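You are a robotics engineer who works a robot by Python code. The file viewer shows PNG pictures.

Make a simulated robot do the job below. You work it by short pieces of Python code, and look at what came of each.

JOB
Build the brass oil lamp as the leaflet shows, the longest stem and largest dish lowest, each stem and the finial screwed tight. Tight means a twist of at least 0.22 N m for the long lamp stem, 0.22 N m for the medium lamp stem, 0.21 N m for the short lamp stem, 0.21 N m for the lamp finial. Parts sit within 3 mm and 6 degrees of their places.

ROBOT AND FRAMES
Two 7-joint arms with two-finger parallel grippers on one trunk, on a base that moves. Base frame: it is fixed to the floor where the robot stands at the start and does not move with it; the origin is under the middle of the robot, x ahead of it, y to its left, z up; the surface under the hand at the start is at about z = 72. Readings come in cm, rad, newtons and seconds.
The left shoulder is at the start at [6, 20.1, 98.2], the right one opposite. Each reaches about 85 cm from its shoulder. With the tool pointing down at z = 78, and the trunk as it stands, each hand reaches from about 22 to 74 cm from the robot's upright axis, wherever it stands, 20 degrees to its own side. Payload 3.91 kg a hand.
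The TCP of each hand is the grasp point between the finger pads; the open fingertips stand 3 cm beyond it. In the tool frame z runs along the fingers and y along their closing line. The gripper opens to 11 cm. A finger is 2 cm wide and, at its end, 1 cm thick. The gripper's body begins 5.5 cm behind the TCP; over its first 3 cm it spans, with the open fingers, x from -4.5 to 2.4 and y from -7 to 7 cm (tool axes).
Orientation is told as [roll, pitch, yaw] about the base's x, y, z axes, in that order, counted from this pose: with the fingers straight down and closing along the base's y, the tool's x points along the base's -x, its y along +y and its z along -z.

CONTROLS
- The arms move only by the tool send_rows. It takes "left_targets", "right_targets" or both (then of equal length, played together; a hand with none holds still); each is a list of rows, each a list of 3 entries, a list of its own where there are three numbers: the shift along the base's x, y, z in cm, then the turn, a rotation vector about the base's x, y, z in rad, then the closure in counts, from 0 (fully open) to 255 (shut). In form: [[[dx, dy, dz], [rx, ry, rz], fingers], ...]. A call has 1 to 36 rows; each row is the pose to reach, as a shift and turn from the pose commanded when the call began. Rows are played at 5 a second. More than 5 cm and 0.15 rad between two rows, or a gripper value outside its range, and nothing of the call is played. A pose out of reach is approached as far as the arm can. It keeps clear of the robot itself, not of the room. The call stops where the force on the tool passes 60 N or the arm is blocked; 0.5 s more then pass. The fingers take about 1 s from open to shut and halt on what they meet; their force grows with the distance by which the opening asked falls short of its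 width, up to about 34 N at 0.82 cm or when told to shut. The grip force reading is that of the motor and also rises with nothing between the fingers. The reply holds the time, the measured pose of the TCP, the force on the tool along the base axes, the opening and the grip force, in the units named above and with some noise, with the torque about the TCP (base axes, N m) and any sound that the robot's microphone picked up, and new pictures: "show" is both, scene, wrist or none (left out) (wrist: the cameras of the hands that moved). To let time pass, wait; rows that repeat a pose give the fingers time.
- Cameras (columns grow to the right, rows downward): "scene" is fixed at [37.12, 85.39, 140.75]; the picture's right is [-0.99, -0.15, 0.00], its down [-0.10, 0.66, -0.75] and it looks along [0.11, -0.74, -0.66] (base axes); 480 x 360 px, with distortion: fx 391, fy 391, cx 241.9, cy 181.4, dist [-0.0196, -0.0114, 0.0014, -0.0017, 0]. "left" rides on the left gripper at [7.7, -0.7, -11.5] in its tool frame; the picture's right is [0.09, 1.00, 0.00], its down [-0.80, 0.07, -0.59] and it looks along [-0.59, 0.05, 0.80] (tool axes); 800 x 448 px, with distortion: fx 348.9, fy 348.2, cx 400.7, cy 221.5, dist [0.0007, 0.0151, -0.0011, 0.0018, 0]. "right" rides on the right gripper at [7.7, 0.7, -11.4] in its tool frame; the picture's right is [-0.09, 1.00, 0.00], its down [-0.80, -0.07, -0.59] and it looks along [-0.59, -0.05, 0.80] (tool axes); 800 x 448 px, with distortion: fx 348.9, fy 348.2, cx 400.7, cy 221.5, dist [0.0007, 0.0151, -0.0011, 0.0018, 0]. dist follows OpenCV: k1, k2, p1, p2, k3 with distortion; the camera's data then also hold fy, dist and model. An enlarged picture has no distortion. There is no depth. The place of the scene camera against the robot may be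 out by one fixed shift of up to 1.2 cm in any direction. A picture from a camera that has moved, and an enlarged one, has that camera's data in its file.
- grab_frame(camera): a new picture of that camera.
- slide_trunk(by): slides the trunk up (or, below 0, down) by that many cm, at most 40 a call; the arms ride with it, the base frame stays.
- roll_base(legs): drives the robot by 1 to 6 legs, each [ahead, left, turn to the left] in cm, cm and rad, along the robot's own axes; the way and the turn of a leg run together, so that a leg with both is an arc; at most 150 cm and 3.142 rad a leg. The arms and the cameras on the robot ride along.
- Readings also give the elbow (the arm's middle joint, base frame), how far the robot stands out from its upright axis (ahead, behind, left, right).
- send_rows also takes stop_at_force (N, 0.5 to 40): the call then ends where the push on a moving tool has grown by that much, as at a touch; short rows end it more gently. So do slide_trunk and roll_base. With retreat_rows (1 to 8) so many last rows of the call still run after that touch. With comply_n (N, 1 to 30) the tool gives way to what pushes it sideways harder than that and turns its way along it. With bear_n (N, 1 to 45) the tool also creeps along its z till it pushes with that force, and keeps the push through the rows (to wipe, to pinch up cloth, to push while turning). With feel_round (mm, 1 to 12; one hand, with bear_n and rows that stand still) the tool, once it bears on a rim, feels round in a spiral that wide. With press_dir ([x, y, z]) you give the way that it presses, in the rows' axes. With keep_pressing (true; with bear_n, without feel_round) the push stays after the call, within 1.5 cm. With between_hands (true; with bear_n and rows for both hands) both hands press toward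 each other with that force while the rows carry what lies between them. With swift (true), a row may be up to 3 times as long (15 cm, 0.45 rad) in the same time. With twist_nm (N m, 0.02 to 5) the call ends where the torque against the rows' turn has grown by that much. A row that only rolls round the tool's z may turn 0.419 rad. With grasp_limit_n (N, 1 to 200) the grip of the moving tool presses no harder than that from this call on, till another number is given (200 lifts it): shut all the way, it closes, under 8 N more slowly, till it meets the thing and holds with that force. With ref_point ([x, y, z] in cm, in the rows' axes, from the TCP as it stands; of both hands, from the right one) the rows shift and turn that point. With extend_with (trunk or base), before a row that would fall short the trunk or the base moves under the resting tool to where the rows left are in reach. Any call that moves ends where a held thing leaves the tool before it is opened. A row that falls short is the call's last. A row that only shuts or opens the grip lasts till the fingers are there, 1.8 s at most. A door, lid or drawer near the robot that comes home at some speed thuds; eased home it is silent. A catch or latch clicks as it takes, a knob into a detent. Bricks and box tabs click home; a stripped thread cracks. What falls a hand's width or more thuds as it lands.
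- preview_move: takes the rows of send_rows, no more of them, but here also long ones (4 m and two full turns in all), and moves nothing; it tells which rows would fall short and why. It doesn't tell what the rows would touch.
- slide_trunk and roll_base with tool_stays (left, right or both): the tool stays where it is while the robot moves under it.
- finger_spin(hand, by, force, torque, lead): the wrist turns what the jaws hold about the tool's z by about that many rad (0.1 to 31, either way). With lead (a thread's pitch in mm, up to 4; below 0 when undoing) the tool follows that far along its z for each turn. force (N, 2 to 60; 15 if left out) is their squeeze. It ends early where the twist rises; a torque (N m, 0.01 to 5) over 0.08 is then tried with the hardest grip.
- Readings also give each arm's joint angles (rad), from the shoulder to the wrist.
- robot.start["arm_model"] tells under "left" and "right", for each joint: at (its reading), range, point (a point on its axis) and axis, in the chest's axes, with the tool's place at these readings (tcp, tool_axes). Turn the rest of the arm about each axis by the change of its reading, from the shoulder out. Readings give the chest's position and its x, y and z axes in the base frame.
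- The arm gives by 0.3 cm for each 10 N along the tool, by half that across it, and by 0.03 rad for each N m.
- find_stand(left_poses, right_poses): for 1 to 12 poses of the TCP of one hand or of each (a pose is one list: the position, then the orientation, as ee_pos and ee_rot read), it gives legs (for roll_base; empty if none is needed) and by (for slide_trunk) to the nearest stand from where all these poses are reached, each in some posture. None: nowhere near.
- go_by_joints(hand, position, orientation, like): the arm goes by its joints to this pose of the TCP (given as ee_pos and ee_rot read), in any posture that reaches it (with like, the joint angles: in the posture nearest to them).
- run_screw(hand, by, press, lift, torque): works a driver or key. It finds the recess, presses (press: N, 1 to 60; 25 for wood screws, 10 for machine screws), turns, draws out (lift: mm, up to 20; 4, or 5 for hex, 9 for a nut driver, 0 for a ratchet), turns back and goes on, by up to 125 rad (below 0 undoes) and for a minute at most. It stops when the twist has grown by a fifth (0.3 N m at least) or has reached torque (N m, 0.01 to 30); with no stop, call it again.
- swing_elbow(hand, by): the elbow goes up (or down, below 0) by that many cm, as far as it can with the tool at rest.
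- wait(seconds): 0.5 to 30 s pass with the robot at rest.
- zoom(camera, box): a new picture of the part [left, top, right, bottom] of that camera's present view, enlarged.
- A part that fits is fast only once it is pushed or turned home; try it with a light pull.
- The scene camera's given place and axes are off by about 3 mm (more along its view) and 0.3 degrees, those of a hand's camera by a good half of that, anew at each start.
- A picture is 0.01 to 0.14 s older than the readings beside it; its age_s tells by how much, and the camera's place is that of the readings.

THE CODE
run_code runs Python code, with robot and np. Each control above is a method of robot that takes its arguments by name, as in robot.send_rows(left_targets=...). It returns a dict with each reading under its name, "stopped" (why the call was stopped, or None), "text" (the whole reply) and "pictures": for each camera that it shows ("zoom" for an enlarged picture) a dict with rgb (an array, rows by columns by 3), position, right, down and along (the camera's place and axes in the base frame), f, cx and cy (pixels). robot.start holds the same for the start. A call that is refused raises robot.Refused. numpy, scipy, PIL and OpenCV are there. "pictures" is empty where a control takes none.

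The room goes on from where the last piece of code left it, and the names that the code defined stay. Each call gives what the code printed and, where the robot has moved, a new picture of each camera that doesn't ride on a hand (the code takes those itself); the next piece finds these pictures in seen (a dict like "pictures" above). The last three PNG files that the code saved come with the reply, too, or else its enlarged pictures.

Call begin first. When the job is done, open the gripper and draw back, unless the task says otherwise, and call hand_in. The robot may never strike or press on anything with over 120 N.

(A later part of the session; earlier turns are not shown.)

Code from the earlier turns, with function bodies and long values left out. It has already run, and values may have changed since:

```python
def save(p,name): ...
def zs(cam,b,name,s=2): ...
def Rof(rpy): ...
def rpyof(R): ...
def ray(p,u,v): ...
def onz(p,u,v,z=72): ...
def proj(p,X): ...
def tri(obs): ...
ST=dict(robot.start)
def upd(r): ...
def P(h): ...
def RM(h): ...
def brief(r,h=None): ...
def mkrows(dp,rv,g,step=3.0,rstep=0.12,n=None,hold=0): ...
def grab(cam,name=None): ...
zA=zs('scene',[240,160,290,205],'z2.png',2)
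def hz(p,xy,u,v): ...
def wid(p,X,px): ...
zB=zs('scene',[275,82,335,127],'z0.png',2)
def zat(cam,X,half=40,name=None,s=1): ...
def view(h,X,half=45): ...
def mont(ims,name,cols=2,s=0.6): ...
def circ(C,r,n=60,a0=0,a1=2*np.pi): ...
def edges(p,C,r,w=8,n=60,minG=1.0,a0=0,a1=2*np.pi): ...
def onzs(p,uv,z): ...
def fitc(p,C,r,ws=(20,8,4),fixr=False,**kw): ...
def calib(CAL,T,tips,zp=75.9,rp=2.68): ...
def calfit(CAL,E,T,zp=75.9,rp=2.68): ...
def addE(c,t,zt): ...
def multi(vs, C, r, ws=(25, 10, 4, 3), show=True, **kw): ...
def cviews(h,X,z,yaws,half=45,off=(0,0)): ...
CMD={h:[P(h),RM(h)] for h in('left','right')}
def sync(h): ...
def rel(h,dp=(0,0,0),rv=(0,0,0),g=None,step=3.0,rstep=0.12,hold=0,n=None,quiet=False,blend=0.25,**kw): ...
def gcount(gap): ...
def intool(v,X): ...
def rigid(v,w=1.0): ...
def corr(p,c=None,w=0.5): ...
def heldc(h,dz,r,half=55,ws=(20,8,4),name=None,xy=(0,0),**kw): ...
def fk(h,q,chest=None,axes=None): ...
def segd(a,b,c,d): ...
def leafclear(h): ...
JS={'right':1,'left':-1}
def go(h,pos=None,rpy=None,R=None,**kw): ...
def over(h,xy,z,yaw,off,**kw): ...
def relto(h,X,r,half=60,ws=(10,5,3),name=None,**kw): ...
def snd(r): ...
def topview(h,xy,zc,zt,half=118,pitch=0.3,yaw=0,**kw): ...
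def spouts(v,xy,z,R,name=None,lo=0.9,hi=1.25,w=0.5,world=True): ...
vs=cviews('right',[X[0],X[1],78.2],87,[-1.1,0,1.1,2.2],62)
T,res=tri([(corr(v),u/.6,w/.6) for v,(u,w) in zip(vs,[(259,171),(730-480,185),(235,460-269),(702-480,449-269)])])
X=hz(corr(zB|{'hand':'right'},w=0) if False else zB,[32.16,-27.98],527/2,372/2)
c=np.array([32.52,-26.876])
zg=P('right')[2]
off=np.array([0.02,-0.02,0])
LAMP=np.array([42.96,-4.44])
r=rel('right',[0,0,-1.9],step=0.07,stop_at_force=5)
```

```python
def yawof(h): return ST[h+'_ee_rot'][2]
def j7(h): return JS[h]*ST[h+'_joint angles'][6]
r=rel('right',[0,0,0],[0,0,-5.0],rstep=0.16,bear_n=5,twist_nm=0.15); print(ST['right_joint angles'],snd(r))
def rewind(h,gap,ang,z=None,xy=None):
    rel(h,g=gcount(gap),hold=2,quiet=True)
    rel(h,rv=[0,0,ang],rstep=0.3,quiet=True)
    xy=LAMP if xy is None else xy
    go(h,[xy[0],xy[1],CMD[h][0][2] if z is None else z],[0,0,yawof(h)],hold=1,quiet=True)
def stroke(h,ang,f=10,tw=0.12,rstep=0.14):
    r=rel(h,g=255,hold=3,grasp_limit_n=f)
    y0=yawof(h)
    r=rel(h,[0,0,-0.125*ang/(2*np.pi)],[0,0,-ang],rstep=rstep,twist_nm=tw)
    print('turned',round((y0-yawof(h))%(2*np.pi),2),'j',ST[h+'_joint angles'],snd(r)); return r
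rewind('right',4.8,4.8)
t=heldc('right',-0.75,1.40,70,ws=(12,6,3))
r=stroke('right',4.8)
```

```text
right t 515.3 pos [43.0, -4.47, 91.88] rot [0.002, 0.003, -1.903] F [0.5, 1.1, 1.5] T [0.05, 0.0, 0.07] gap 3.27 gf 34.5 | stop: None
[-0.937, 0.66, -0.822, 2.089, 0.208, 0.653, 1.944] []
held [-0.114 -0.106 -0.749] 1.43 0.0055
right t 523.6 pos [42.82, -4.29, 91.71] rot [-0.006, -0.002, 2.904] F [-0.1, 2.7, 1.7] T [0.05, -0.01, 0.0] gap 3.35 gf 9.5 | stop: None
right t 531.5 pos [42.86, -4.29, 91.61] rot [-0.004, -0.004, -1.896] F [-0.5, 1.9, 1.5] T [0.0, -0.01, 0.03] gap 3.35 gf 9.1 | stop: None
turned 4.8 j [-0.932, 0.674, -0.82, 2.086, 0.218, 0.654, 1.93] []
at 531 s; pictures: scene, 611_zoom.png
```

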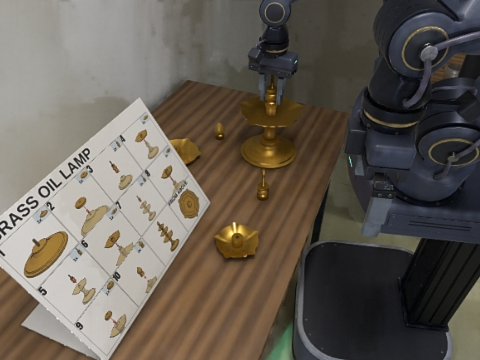

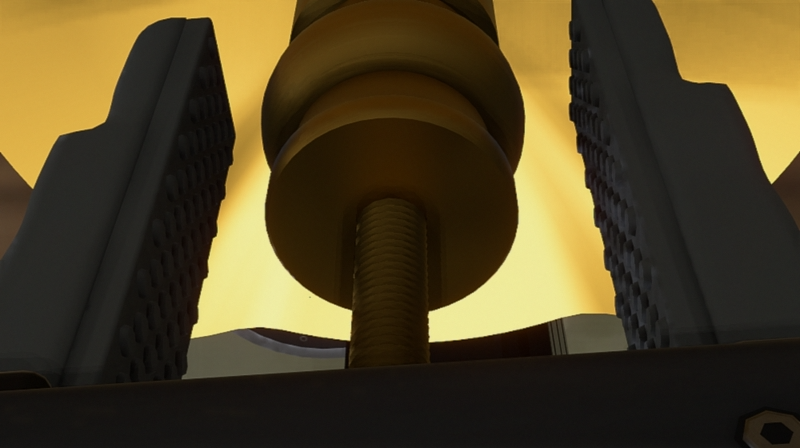

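```python
for k in range(3):
    rewind('right',4.8,4.8)
    r=stroke('right',4.8,rstep=0.14)
    if r['stopped']: break
zz=zs('scene',[250,80,295,125],'z1.png',2)
```

```text
right t 539.1 pos [42.99, -4.39, 91.41] rot [-0.003, 0.0, 2.908] F [0.3, 2.0, 0.8] T [0.02, 0.01, 0.0] gap 3.34 gf 9.1 | stop: None
right t 547.0 pos [43.02, -4.4, 91.37] rot [-0.003, 0.001, -1.893] F [-1.8, 3.8, -0.2] T [0.01, -0.15, 0.02] gap 3.39 gf 9.4 | stop: None
turned 4.8 j [-0.904, 0.658, -0.785, 2.087, 0.185, 0.642, 1.957] []
right t 554.8 pos [43.02, -4.5, 91.39] rot [0.003, -0.003, 2.909] F [0.5, 2.4, -0.5] T [0.04, -0.05, -0.01] gap 3.32 gf 9.4 | stop: None
right t 562.5 pos [42.88, -4.41, 91.39] rot [0.0, -0.001, -1.501] F [-0.3, 0.9, 1.2] T [0.0, 0.0, -0.1] gap 3.32 gf 9.3 | stop: stopped in row 16 (right hand): the torque grew by the amount asked; the commanded pose is now the measured one
turned 4.41 j [-0.817, 0.614, -0.667, 2.091, 0.042, 0.627, 1.695] []
at 562 s; pictures: scene, z1.png
```

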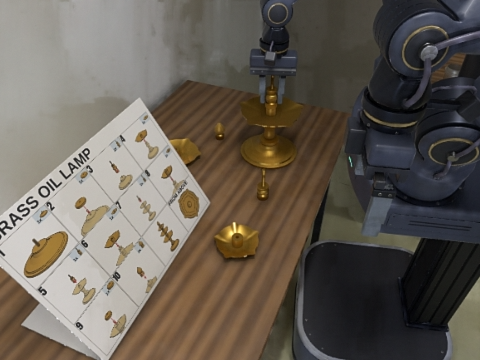

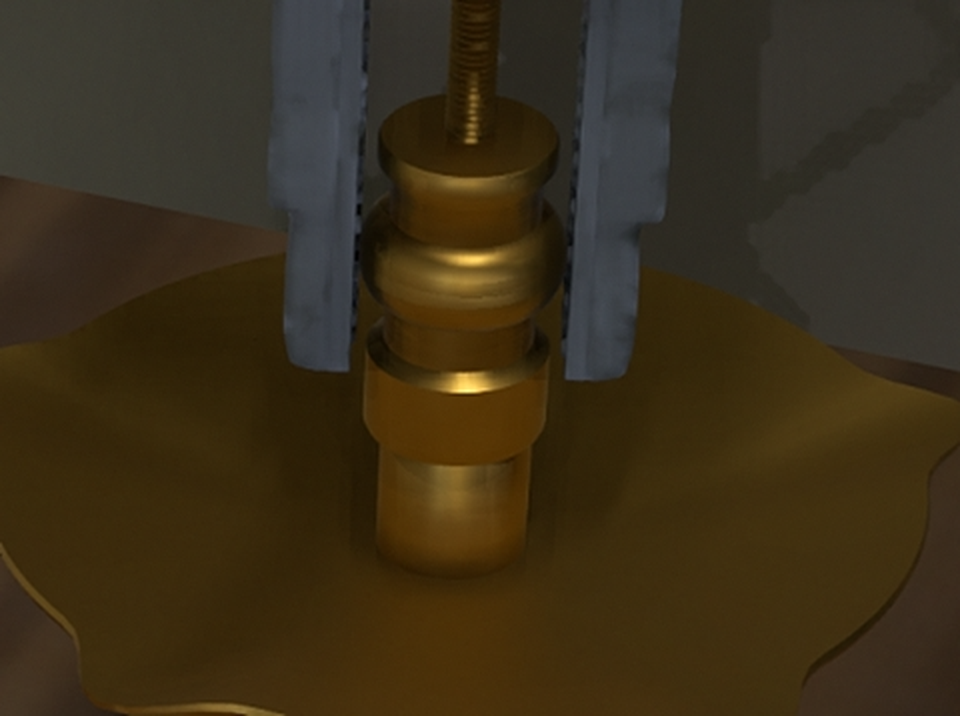

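```python
def tighten(h,target=0.36,f=24,d=0.02,N=30):
    rel(h,g=255,hold=3,grasp_limit_n=f,quiet=True)
    out=[]
    for i in range(N):
        r=rel(h,rv=[0,0,-d],hold=1,quiet=True,blend=0)
        out.append((r[h+'_ee_rot'][2],r[h+'_torque'][2]))
        if snd(r): print(snd(r))
        if r[h+'_torque'][2]>target: break
    print(out); brief(r,h)
    print([upd(robot.wait(seconds=0.5))[h+'_torque'][2] for i in range(3)])
tighten('right')
zz=zs('scene',[235,80,305,135],'z1.png',2)
```

```text
[(-1.505, 0.19), (-1.527, 0.19), (-1.548, 0.21), (-1.565, 0.18), (-1.586, 0.24), (-1.607, 0.24), (-1.626, 0.27), (-1.645, 0.22), (-1.665, 0.24), (-1.682, 0.27), (-1.704, 0.29), (-1.722, 0.26), (-1.739, 0.31), (-1.766, 0.27), (-1.782, 0.3), (-1.807, 0.27), (-1.824, 0.33), (-1.841, 0.33), (-1.863, 0.33), (-1.882, 0.33), (-1.902, 0.39)]
right t 574.8 pos [42.88, -4.4, 91.38] rot [0.003, 0.002, -1.902] F [0.9, 2.0, 0.7] T [0.05, -0.04, 0.39] gap 3.31 gf 19.8 | stop: None
[0.27, 0.19, 0.23]
at 576 s; pictures: scene, z1.png
```

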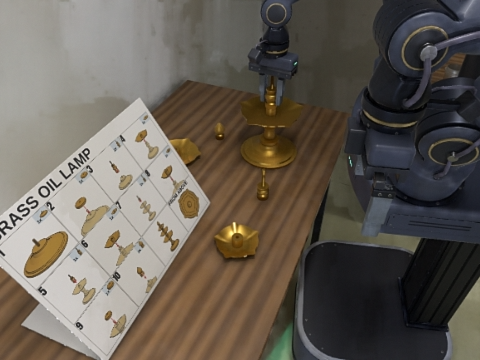

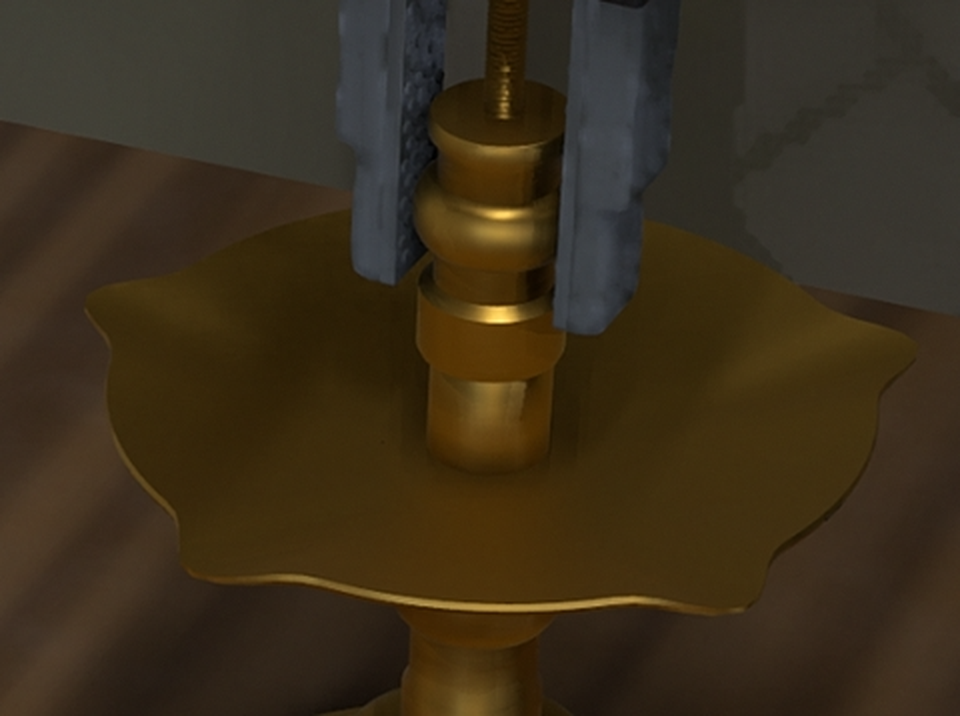

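```python
tighten('right',target=0.42,N=7)
rel('right',rv=[0,0,0.02],quiet=True)
rel('right',g=gcount(6),hold=3,grasp_limit_n=200)
rel('right',[0,0,10],step=1.5,quiet=True)
vs=cviews('right',[LAMP[0],LAMP[1],93.3],102,[-1.4,0,1.2,2.4],62)
s3=multi(vs,[LAMP[0],LAMP[1],92.3],1.40,ws=(12,6,4,3))
s4=multi(vs,[s3[0],s3[1],96.1],0.30,ws=(6,4,3),show=False)
go('right',[LAMP[0],LAMP[1],108],[0,0,0],quiet=True)
d1=topview('right',LAMP,124,86.5)
aL=spouts(d1,LAMP,86.6,7.7,'z0.png')
```

```text
[(-1.917, 0.36), (-1.944, 0.35), (-1.959, 0.35), (-1.984, 0.37), (-2.001, 0.39), (-2.025, 0.45)]
right t 580.2 pos [42.88, -4.41, 91.38] rot [0.002, 0.0, -2.025] F [0.6, 1.4, 0.2] T [0.01, 0.0, 0.45] gap 3.31 gf 19.6 | stop: None
[0.29, 0.25, 0.25]
right t 583.8 pos [42.86, -4.46, 91.44] rot [0.001, -0.003, -2.018] F [0.8, 0.4, -0.2] T [0.02, 0.0, -0.02] gap 6.01 gf 0.0 | stop: None
  [42.946 -4.41  92.3  ] 1.415 0.0095 58
  [42.976 -4.41  92.3  ] 1.416 0.0041 52
  [42.95  -4.425 92.3  ] 1.415 0.0074 57
  [42.972 -4.501 92.3  ] 1.41 0.0053 54
joint [42.961 -4.431 92.257  1.418] 0.019
  [42.948 -4.358 96.1  ] 0.321 0.0104 49
  [42.945 -4.409 96.1  ] 0.298 0.005 47
  [42.941 -4.445 96.1  ] 0.299 0.0033 55
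  [42.997 -4.525 96.1  ] 0.298 0.0037 56
joint [42.97  -4.421 95.983  0.312] 0.0247
spout deg 55.16 R [ 7.702  1.222  0.135 -0.011 -0.075] score 0.807
at 602 s; pictures: scene, m.png, z0.png
```

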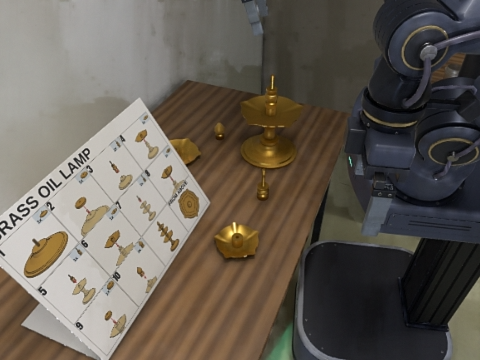

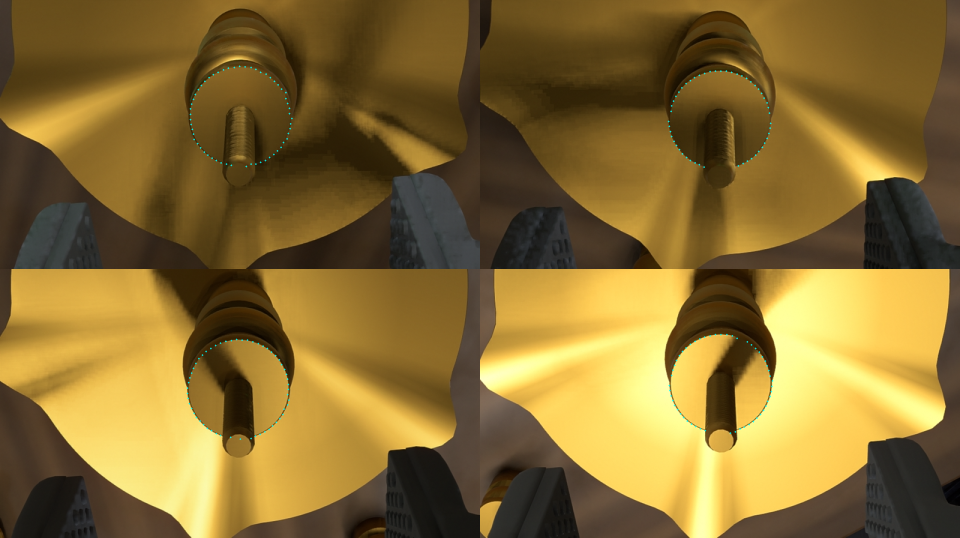

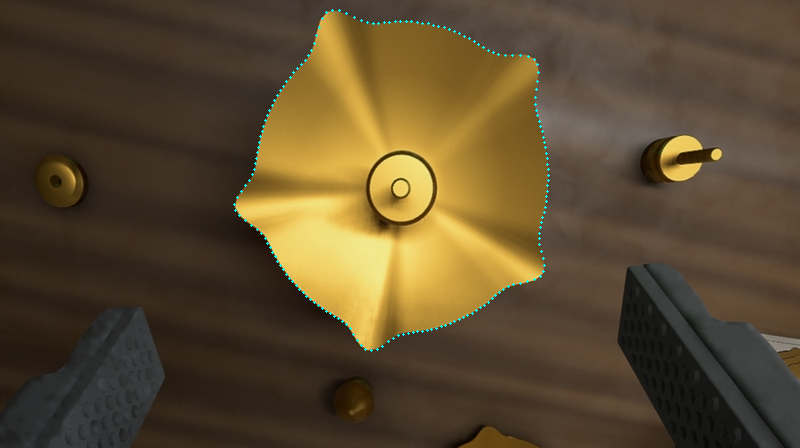

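```python
LAMP=np.array([42.965,-4.43])
go('right',[56,-4,106],[0,0,0],quiet=True)
go('right',[64,1,94],[0,0,0],hold=2)
X=np.array([68.4,1.6,74.7])
dm=view('right',[68.4,1.6,74],100); save(dm,'z0.png')
print(leafclear('right'))
```

```text
right t 605.0 pos [63.95, 1.01, 94.03] rot [0.002, -0.003, 0.005] F [-0.2, -0.8, -0.6] T [0.0, 0.02, 0.01] gap 11.01 gf 0.0 | stop: None
[np.float64(22.1), np.float64(15.5)]
at 605 s; pictures: scene, z0.png
```

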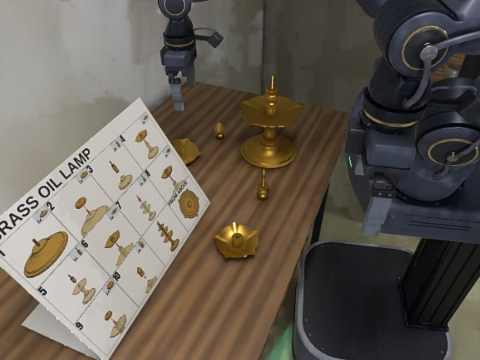

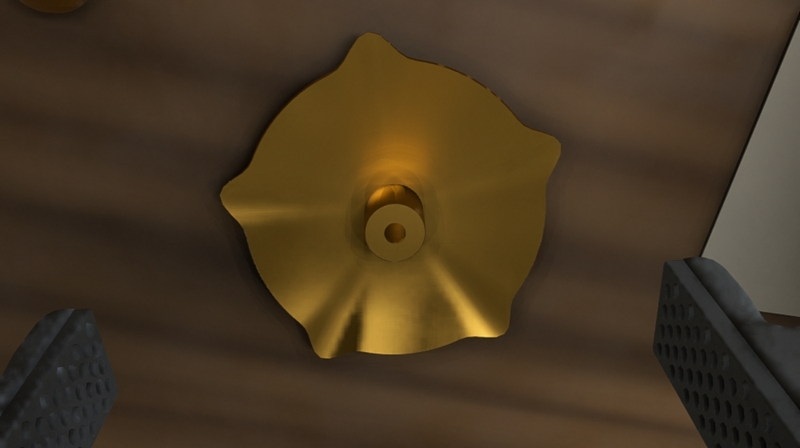

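```python
X=onz(corr(dm),395,233,74.7); print(X)
go('right',[X[0],X[1],88],[0,0,0],g=gcount(7),quiet=True)
vs=cviews('right',X,85,[-0.6,0.5,1.7],45)
print(leafclear('right'))
dM=multi(vs,X,0.435,ws=(25,10,4,3))
dM2=multi(vs,dM[:3],1.2,ws=(12,6,4,3),show=False)
aM=spouts(dm,dM[:2],74.0,6.3,'z0.png')
```

```text
[68.509  1.351 74.7  ]
[np.float64(15.6), np.float64(14.2)]
  [68.452  1.328 74.7  ] 0.439 0.0018 56
  [68.496  1.219 74.7  ] 0.438 0.0025 60
  [68.46   1.305 74.7  ] 0.437 0.0024 60
joint [68.472  1.294 74.668  0.44 ] 0.0227
  [68.458  1.322 74.668] 1.2 0.0019 57
  [68.519  1.234 74.668] 1.211 0.0062 60
  [68.47   1.329 74.668] 1.217 0.0058 60
joint [68.478  1.299 74.683  1.21 ] 0.0235
spout deg 39.38 R [ 6.153  0.955  0.133 -0.103  0.039] score 0.759
at 612 s; pictures: scene, m.png, z0.png
```

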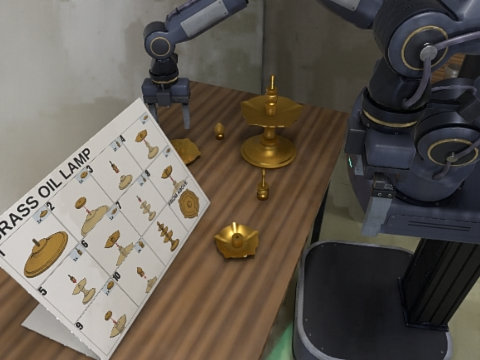

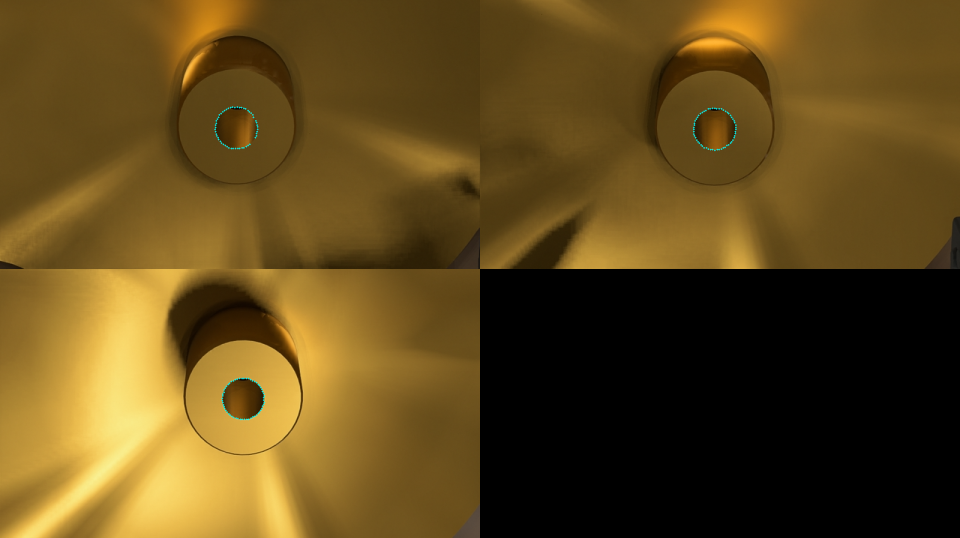

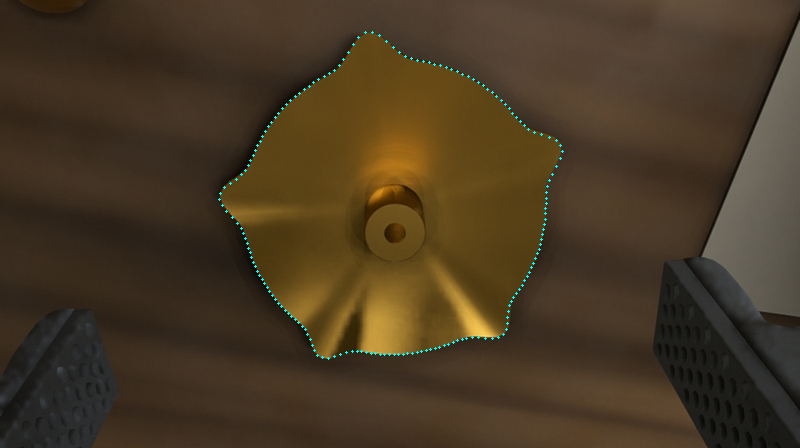

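```python
c=dM[:2]
go('right',[c[0],c[1],80],[0,0,0],g=gcount(3.9),rstep=0.14,hold=1,quiet=True)
go('right',[c[0],c[1],76.1],[0,0,0],step=0.4,hold=2,stop_at_force=3)
t=heldc('right',P('right')[2]-74.67,0.437,55,ws=(15,6,3))
rel('right',g=255,hold=4,grasp_limit_n=200)
zg=P('right')[2]; yg=yawof('right')
t=heldc('right',zg-74.67,0.437,55,ws=(15,6,3))
rel('right',[0,0,1.5],step=0.3,hold=3)
t=heldc('right',zg-74.67,0.437,55,ws=(15,6,3),name='z0.png')
```

```text
right t 617.5 pos [68.52, 1.47, 76.05] rot [-0.003, -0.001, -0.002] F [0.5, 0.5, -0.3] T [0.02, 0.01, 0.03] gap 3.92 gf 0.0 | stop: None
held [ 0.017 -0.096  1.38 ] 0.44 0.0024
right t 619.1 pos [68.51, 1.48, 76.06] rot [0.002, 0.004, 0.001] F [0.2, 0.1, 0.2] T [-0.11, -0.03, 0.02] gap 2.39 gf 34.1 | stop: None
held [-0.002 -0.053  1.39 ] 0.44 0.0022
right t 620.8 pos [68.56, 1.37, 77.5] rot [0.003, 0.004, 0.001] F [0.2, 0.1, -4.0] T [-0.02, 0.02, -0.01] gap 2.39 gf 34.1 | stop: None
held [-0.001 -0.053  1.39 ] 0.44 0.0024
at 621 s; pictures: scene, z0.png
```

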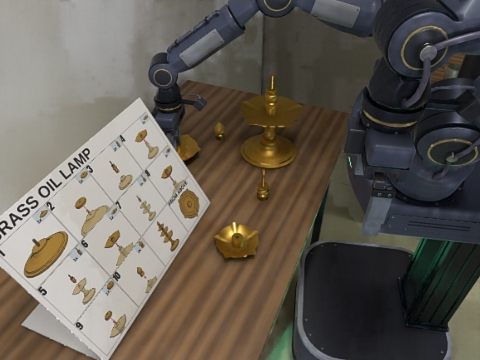

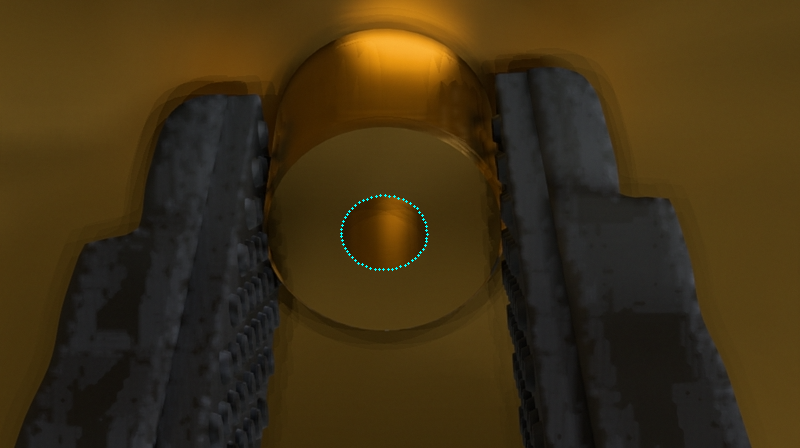

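```python
off=np.array([0.0,-0.03,0]); yw=0.288
go('right',[67.5,0,86],step=2,quiet=True)
go('right',[64,-4,96],step=2,quiet=True)
go('right',[60,-4.4,104],[0,0,yw],step=2)
over('right',LAMP,104,yw,off,step=2,hold=1)
over('right',LAMP,100.8,yw,off,step=0.6,hold=2,stop_at_force=3)
r=rel('right',[0,0,-4.8],step=0.15,stop_at_force=5)
t=heldc('right',zg-74.67,0.437,55,ws=(15,6,3),name='z0.png')
zz=zs('scene',[235,65,305,135],'z1.png',2)
```

```text
right t 625.2 pos [59.85, -4.51, 103.99] rot [0.0, -0.005, 0.285] F [-0.2, 1.2, -3.5] T [0.0, 0.02, 0.01] gap 2.39 gf 34.0 | stop: None
right t 627.6 pos [42.8, -4.49, 104.13] rot [0.0, -0.005, 0.285] F [-0.5, -0.1, -2.9] T [-0.03, 0.02, -0.01] gap 2.39 gf 33.3 | stop: None
right t 629.4 pos [42.96, -4.38, 100.77] rot [0.0, -0.005, 0.285] F [0.3, -0.2, -3.6] T [-0.01, 0.0, 0.03] gap 2.39 gf 33.3 | stop: None
right t 636.5 pos [43.04, -4.41, 96.27] rot [0.0, -0.005, 0.285] F [0.5, 0.2, -1.9] T [-0.01, 0.04, 0.01] gap 2.34 gf 34.0 | stop: stopped in row 32 (right hand): the force on the tool changed by as much as was asked; the commanded pose now lies on the row's line, as far along as the tool got
held [ 0.02  -0.057  1.39 ] 0.444 0.0028
at 637 s; pictures: scene, z0.png, z1.png
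```

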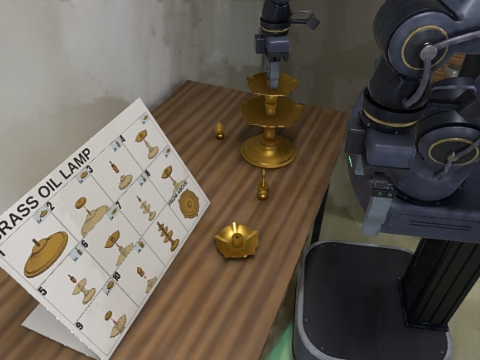

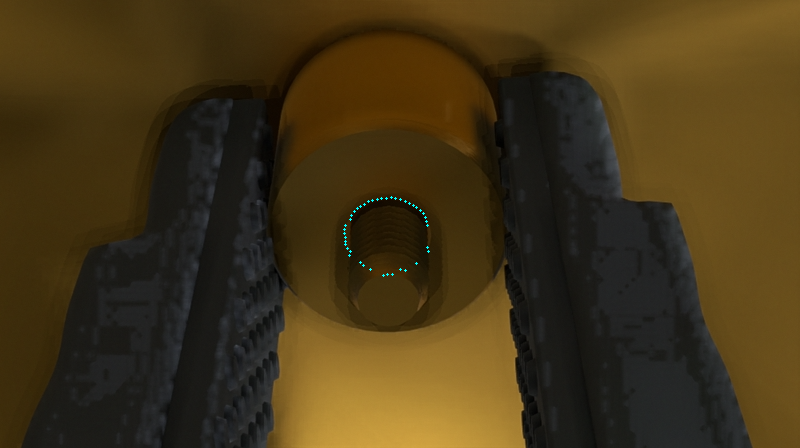

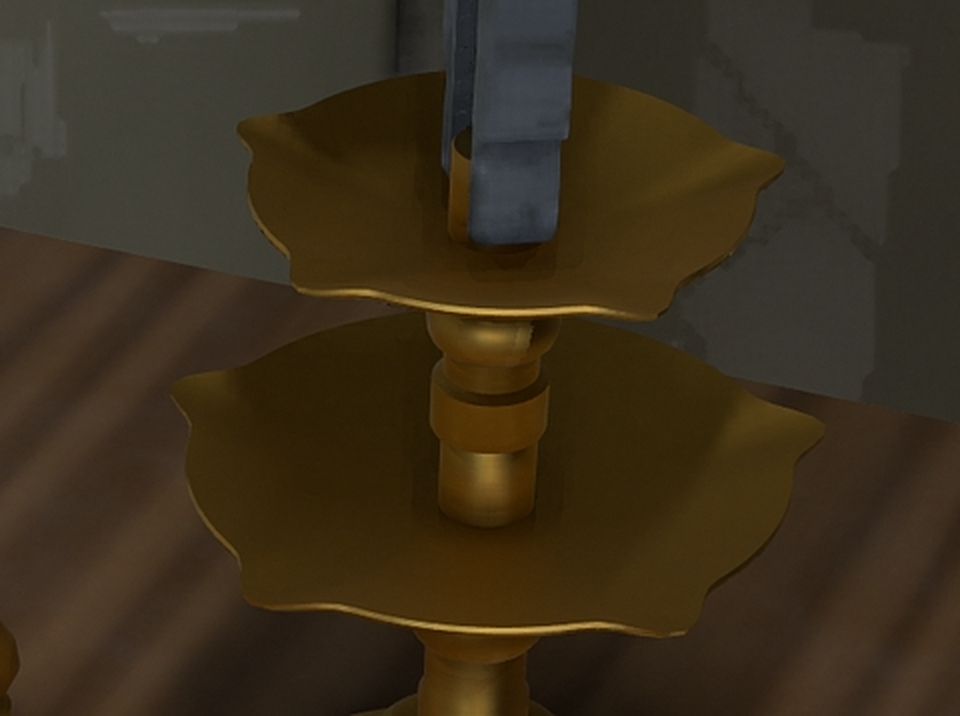

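```python
rel('right',[0,0,-0.05],hold=2)
rel('right',g=gcount(4.2),hold=3)
rel('right',[0,0,7],step=1.2,quiet=True)
vs=cviews('right',[LAMP[0],LAMP[1],95.4],103.4,[0,1.3,2.4,-1.3],50)
s3=multi(vs,[LAMP[0],LAMP[1],94.9],1.205,ws=(12,6,4,3))
s4=multi(vs,[s3[0],s3[1],96.05],0.30,ws=(6,4,3),show=False)
go('right',[LAMP[0],LAMP[1],110],[0,0,0],quiet=True)
d1=topview('right',LAMP,124,94.3,half=118)
aM=spouts(d1,LAMP,94.1,6.15,'z0.png')
d2=topview('right',LAMP,142,90,half=80)
print(P('right'))
spouts(d2,LAMP,86.6,7.7,'z1.png',lo=0.96); spouts(d2,LAMP,94.1,6.15)
```

```text
right t 637.2 pos [43.03, -4.4, 96.27] rot [0.0, -0.005, 0.285] F [-0.3, 0.4, -2.1] T [-0.03, 0.03, 0.0] gap 2.34 gf 34.1 | stop: None
right t 638.6 pos [43.08, -4.42, 96.22] rot [-0.002, -0.005, 0.285] F [-1.2, 0.8, -0.3] T [0.01, 0.01, 0.03] gap 4.15 gf 0.0 | stop: None
  [43.019 -4.45  94.9  ] 1.211 0.0049 56
  [43.066 -4.425 94.9  ] 1.214 0.006 60
  [43.036 -4.482 94.9  ] 1.211 0.0038 58
  [43.007 -4.422 94.9  ] 1.219 0.0069 52
joint [43.033 -4.444 94.871  1.217] 0.0214
  [43.01  -4.433 96.05 ] 0.321 0.0088 48
  [43.054 -4.416 96.05 ] 0.302 0.004 60
  [43.03  -4.482 96.05 ] 0.303 0.0032 60
  [42.989 -4.408 96.05 ] 0.324 0.0079 50
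joint [43.025 -4.434 96.019  0.315] 0.0227
spout deg 53.77 R [ 6.162  0.971  0.133  0.028 -0.057] score 0.783
!! fell short [ 46.8   -5.01 123.29] [ 46.881  -5.059 128.764] chest axes: [[1.0, -0.0015, -0.0007], [0.0015, 1.0, -0.001], [0.0007, 0.001, 1.0]]
[ 46.8   -5.01 123.29]
spout deg 55.22 R [ 7.718  1.214  0.133 -0.069 -0.054] score 0.731
spout deg 53.43 R [ 6.192  1.331  0.118 -0.018 -0.025] score 0.588
at 657 s; pictures: scene, m.png, z0.png, z1.png
```

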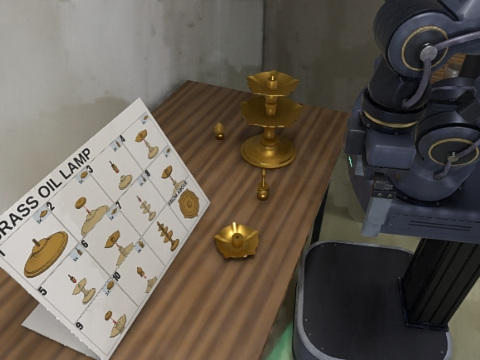

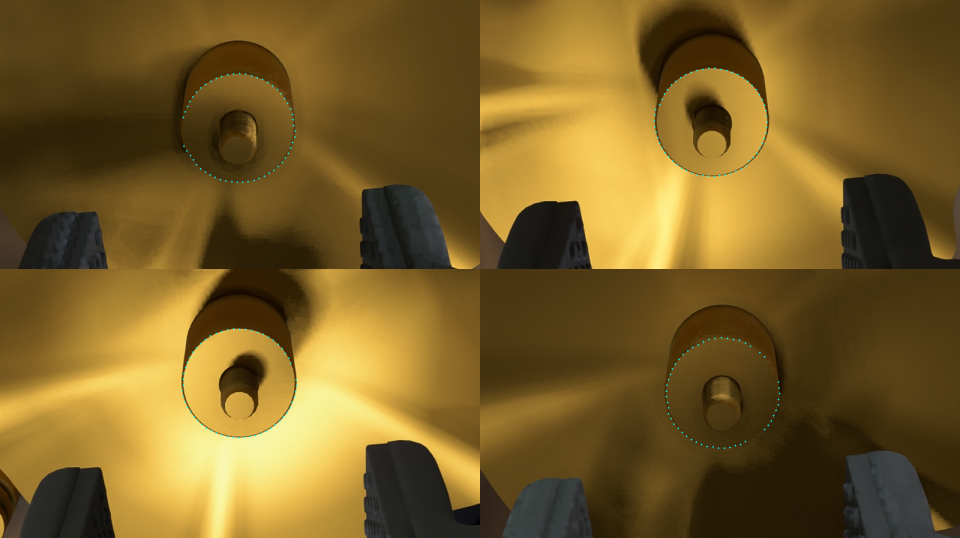

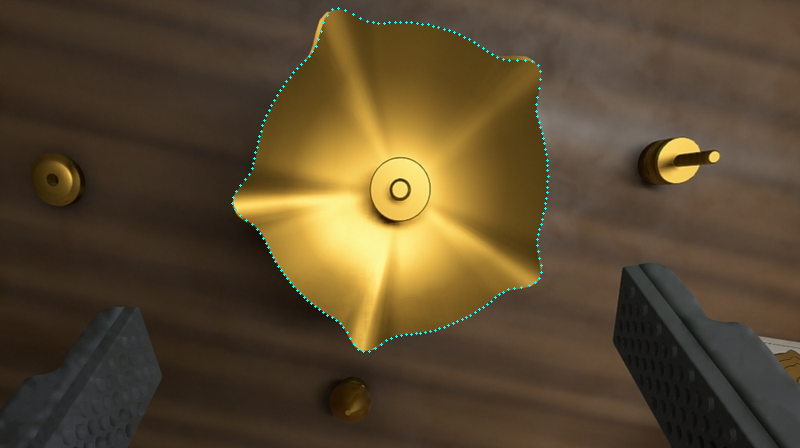

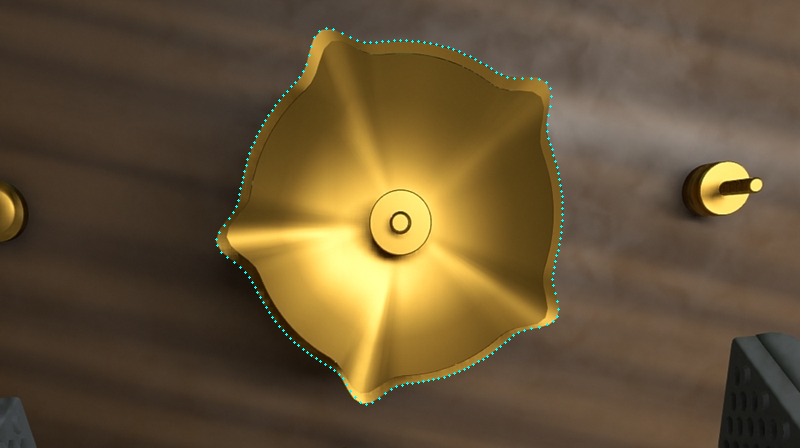

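```python
LAMP=np.array([43.02,-4.435])
go('right',[LAMP[0],LAMP[1],104],[0,0,0.285],g=gcount(3.9),hold=1,quiet=True)
go('right',[LAMP[0],LAMP[1],96.4],[0,0,0.285],step=0.7,hold=2,stop_at_force=3)
rel('right',g=255,hold=3,grasp_limit_n=20)
rel('right',rv=[0,0,0.055],n=4,hold=2)
rel('right',g=gcount(4.2),hold=3,grasp_limit_n=200)
rel('right',[0,0,9],step=1.2,quiet=True)
d1=topview('right',LAMP,124,94.3,half=118)
aM=spouts(d1,LAMP,94.1,6.15,'z0.png')
d2=topview('right',LAMP,135,90,half=85)
spouts(d2,LAMP,86.6,7.7,'z1.png',lo=0.96);
```

```text
right t 662.3 pos [43.1, -4.4, 96.46] rot [0.005, -0.003, 0.283] F [1.0, -0.2, 0.0] T [-0.02, 0.0, 0.01] gap 3.86 gf 0.1 | stop: None
right t 664.1 pos [43.07, -4.37, 96.49] rot [0.0, -0.005, 0.285] F [0.5, -1.9, 2.2] T [0.01, 0.04, 0.0] gap 2.37 gf 20.2 | stop: None
right t 665.4 pos [43.09, -4.36, 96.49] rot [-0.002, -0.005, 0.34] F [1.6, -0.9, 1.7] T [0.0, 0.0, -0.02] gap 2.37 gf 19.9 | stop: None
right t 666.8 pos [43.15, -4.32, 96.47] rot [-0.003, -0.004, 0.34] F [0.0, 0.3, -0.2] T [-0.01, 0.03, 0.01] gap 4.2 gf 0.0 | stop: None
spout deg 55.96 R [ 6.16   0.975  0.134  0.026 -0.001] score 0.783
spout deg 55.15 R [ 7.712  1.226  0.135 -0.041 -0.02 ] score 0.727
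at 672 s; pictures: scene, z0.png, z1.png
```

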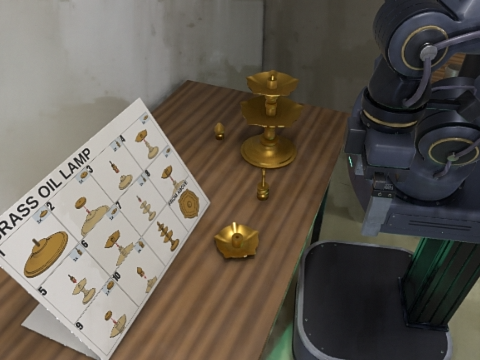

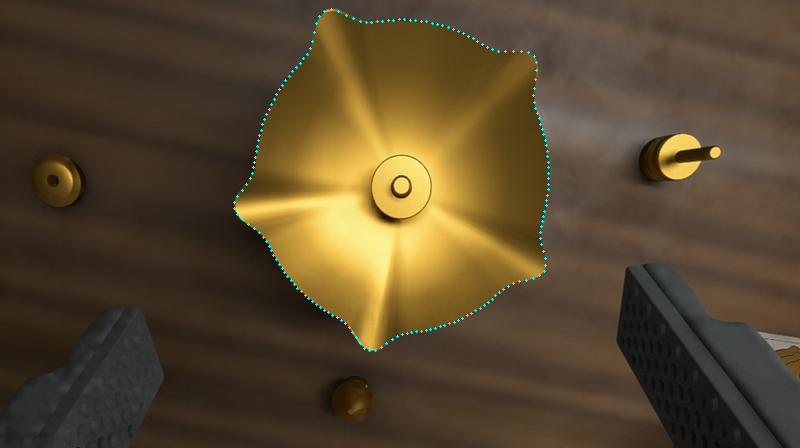

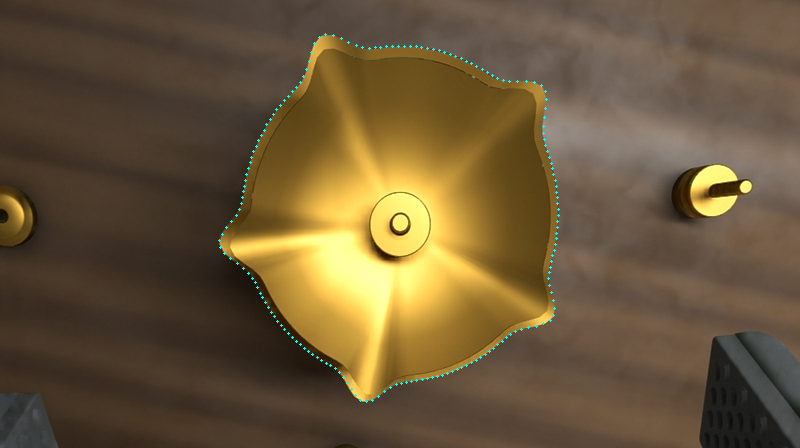

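```python
X=onz(corr(d1),680,157,76.0); print(X)
go('right',[44,-30,112],[0,0,0],quiet=True)
go('left',[36,26,100],[0,0,0],g=gcount(6.5),quiet=True)
go('left',[X[0],X[1]+1,95],[0,0,0],quiet=True)
vs=cviews('left',[X[0],X[1],77.8],87.5,[0.3,-0.8,-1.9],66)
print(ST['left_joint angles'],ST['left_elbow'])
mont([v['rgb'] for v in vs],'m.png',2,0.6)
```

```text
[42.731 14.171 76.   ]
[-0.124, 0.752, 0.36, 2.032, -0.883, 0.764, -0.724] [34.6, 34.11, 130.39]
at 685 s; pictures: scene, m.png
```

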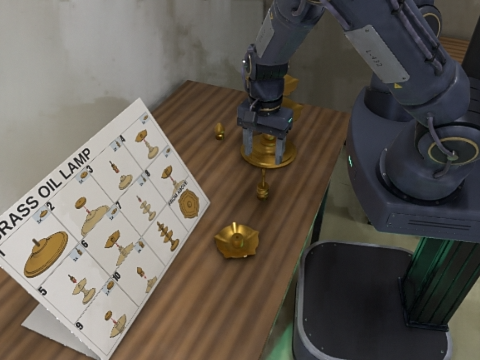

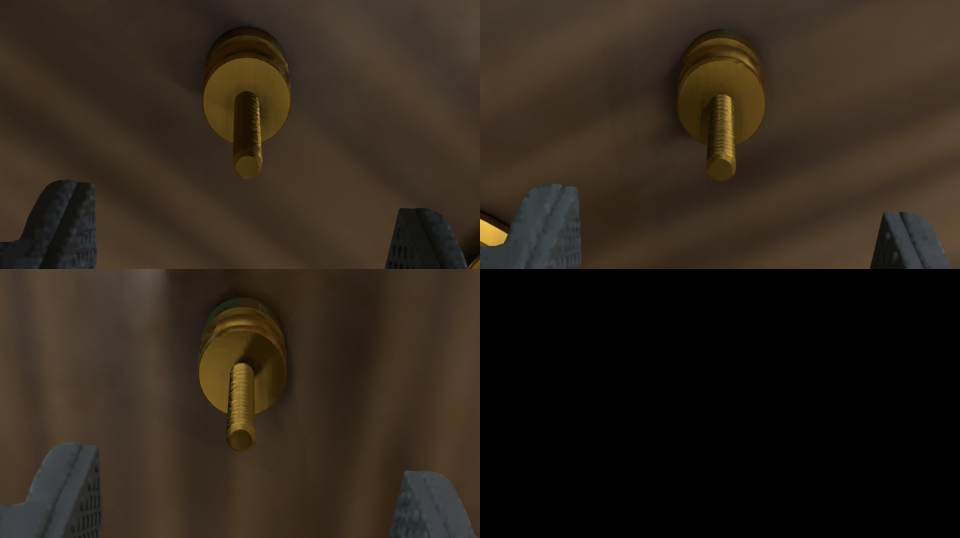

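```python
T,res=tri([(corr(v),u/.6,w/.6) for v,(u,w) in zip(vs,[(248,166),(721-480,169),(240,439-269)])]); print(T,res)
sA=multi(vs,[T[0],T[1],76.0],1.40,ws=(10,6,4,3))
sA2=multi(vs,T,0.30,ws=(5,4,3),show=False)
f=onz(zA,441/2,595/2)
for n,(u,w) in dict(topc=(448,410),bulb=(444,490),footTop=(442,530)).items(): print(n,hz(zA,f,u/2,w/2))
```

```text
[42.612 14.211 81.033] [0.084, 0.053, 0.035]
  [42.501 14.213 76.   ] 1.389 0.0044 58
  [42.626 14.199 76.   ] 1.396 0.0104 56
  [42.68  14.234 76.   ] 1.387 0.0044 50
joint [42.639 14.189 75.829  1.404] 0.0296
  [42.572 14.245 81.033] 0.312 0.0092 58
  [42.672 14.14  81.033] 0.31 0.0076 49
  [42.656 14.162 81.033] 0.308 0.0096 57
joint [42.632 14.187 81.083  0.311] 0.0327
topc [42.457 13.92  75.972]
bulb [42.459 13.92  74.279]
footTop [42.46  13.92  73.418]
at 685 s; pictures: m.png
```

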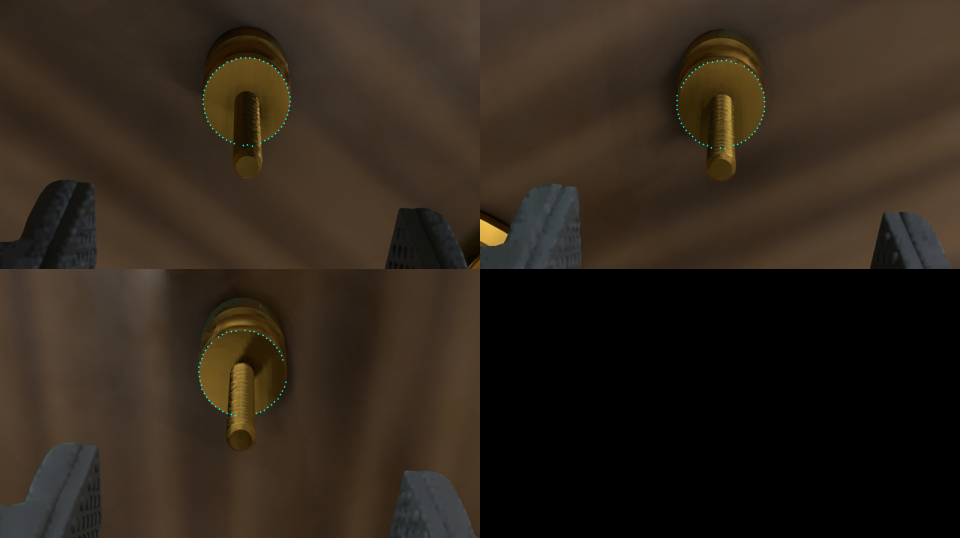

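```python
c=np.array([42.62,14.2]); yw=-1.4
go('left',[c[0],c[1],85],[0,0,yw],g=gcount(4.8),rstep=0.14,hold=1,quiet=True)
go('left',[c[0],c[1],76.2],[0,0,yw],step=0.7,hold=2,stop_at_force=3)
t=heldc('left',P('left')[2]-75.9,1.40,70,ws=(12,6,3))
rel('left',g=255,hold=4,grasp_limit_n=200)
zg=P('left')[2]
t=heldc('left',zg-75.9,1.40,70,ws=(12,6,3))
rel('left',[0,0,1.5],step=0.3,hold=2)
t=heldc('left',zg-75.9,1.40,70,ws=(12,6,3),name='z0.png')
```

```text
left t 690.3 pos [42.68, 14.24, 76.26] rot [-0.001, 0.003, -1.394] F [-0.3, 0.4, -0.6] T [-0.03, 0.0, -0.02] gap 4.72 gf 0.0 | stop: None
held [-0.094 -0.102  0.36 ] 1.397 0.004
left t 691.9 pos [42.7, 14.24, 76.24] rot [-0.003, 0.0, -1.405] F [0.4, 0.2, -0.3] T [-0.02, -0.03, 0.01] gap 2.93 gf 34.1 | stop: None
held [-0.042  0.015  0.34 ] 1.398 0.0075
left t 693.4 pos [42.76, 14.15, 77.67] rot [-0.003, 0.0, -1.403] F [-0.2, -1.2, -2.4] T [0.02, -0.01, 0.0] gap 2.93 gf 33.9 | stop: None
held [-0.04   0.009  0.34 ] 1.398 0.0073
at 693 s; pictures: scene, z0.png
```

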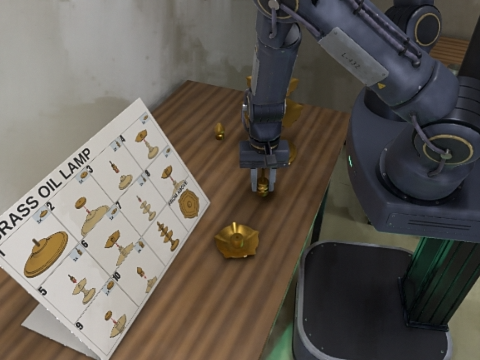

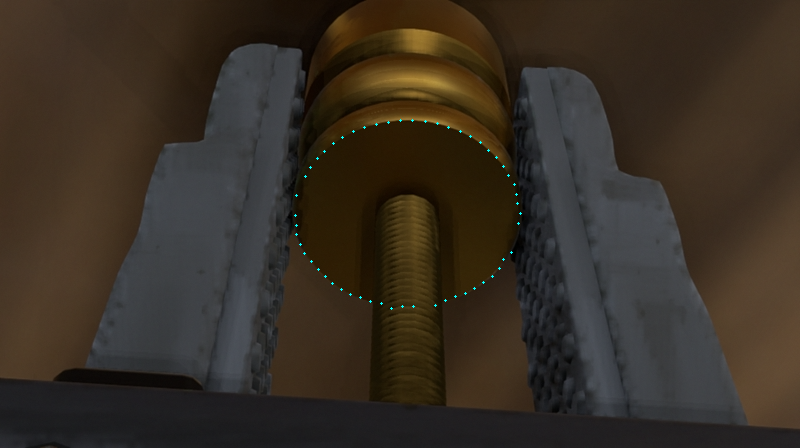

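```python
off=np.array([-0.03,0.0,0])
go('left',[42.6,14.5,104],step=2,quiet=True)
over('left',LAMP,104,0,off,step=2,hold=1)
print(ST['left_joint angles'],ST['left_elbow'])
over('left',LAMP,103,2.0,off,step=1,hold=1,rstep=0.14)
print(ST['left_joint angles'],ST['left_elbow'])
```

```text
left t 699.7 pos [42.98, -4.6, 103.85] rot [-0.001, -0.007, 0.0] F [0.3, -0.4, -1.9] T [-0.02, 0.01, -0.02] gap 2.93 gf 34.1 | stop: None
[-0.742, 0.771, 0.201, 1.449, -0.379, 1.236, 1.086] [28.84, 21.33, 134.54]
Traceback (most recent call last):
  File "code82", line 5, in <module>
    over('left',LAMP,103,2.0,off,step=1,hold=1,rstep=0.14)
    ~~~~^^^^^^^^^^^^^^^^^^^^^^^^^^^^^^^^^^^^^^^^^^^^^^^^^^
  File "code51", line 8, in over
    return go(h,[xy[0]-o[0],xy[1]-o[1],z],R=R,**kw)
  File "code49", line 9, in go
    if abs(j7+alt)>2.95: raise RuntimeError(f'wrist limit j7={j7} roll={roll}')
                         ^^^^^^^^^^^^^^^^^^^^^^^^^^^^^^^^^^^^^^^^^^^^^^^^^^^^^^
RuntimeError: wrist limit j7=-1.086 roll=-2.000000273288887
at 700 s; pictures: scene
```

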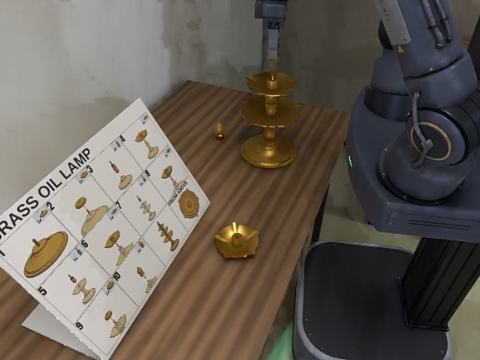

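```python
over('left',LAMP,103,1.5,off,step=1,hold=1,rstep=0.14)
print(ST['left_joint angles'],ST['left_elbow'])
over('left',LAMP,100.9,1.5,off,step=0.5,hold=2,stop_at_force=3)
r=rel('left',[0,0,-2.0],step=0.07,stop_at_force=5)
t=heldc('left',zg-75.9,1.40,70,ws=(12,6,3))
zz=zs('scene',[250,52,295,97],'z1.png',2)
```

```text
left t 702.8 pos [42.98, -4.54, 103.1] rot [0.004, -0.002, 1.495] F [0.4, 0.3, -3.2] T [-0.01, -0.02, 0.03] gap 2.93 gf 33.7 | stop: None
[-0.969, 0.778, -0.166, 1.459, -0.126, 1.178, 2.395] [25.07, 18.59, 135.7]
left t 704.4 pos [43.11, -4.47, 100.85] rot [0.003, -0.004, 1.505] F [-0.8, 0.6, -0.9] T [0.0, -0.01, 0.01] gap 2.93 gf 33.8 | stop: None
left t 710.2 pos [43.02, -4.46, 99.37] rot [0.005, -0.002, 1.505] F [-3.5, 0.4, -0.1] T [0.04, -0.03, 0.0] gap 2.93 gf 34.0 | stop: stopped in row 27 (left hand): the force on the tool changed by as much as was asked; the commanded pose now lies on the row's line, as far along as the tool got
held [-0.027  0.011  0.34 ] 1.4 0.0039
at 710 s; pictures: scene, z1.png
```

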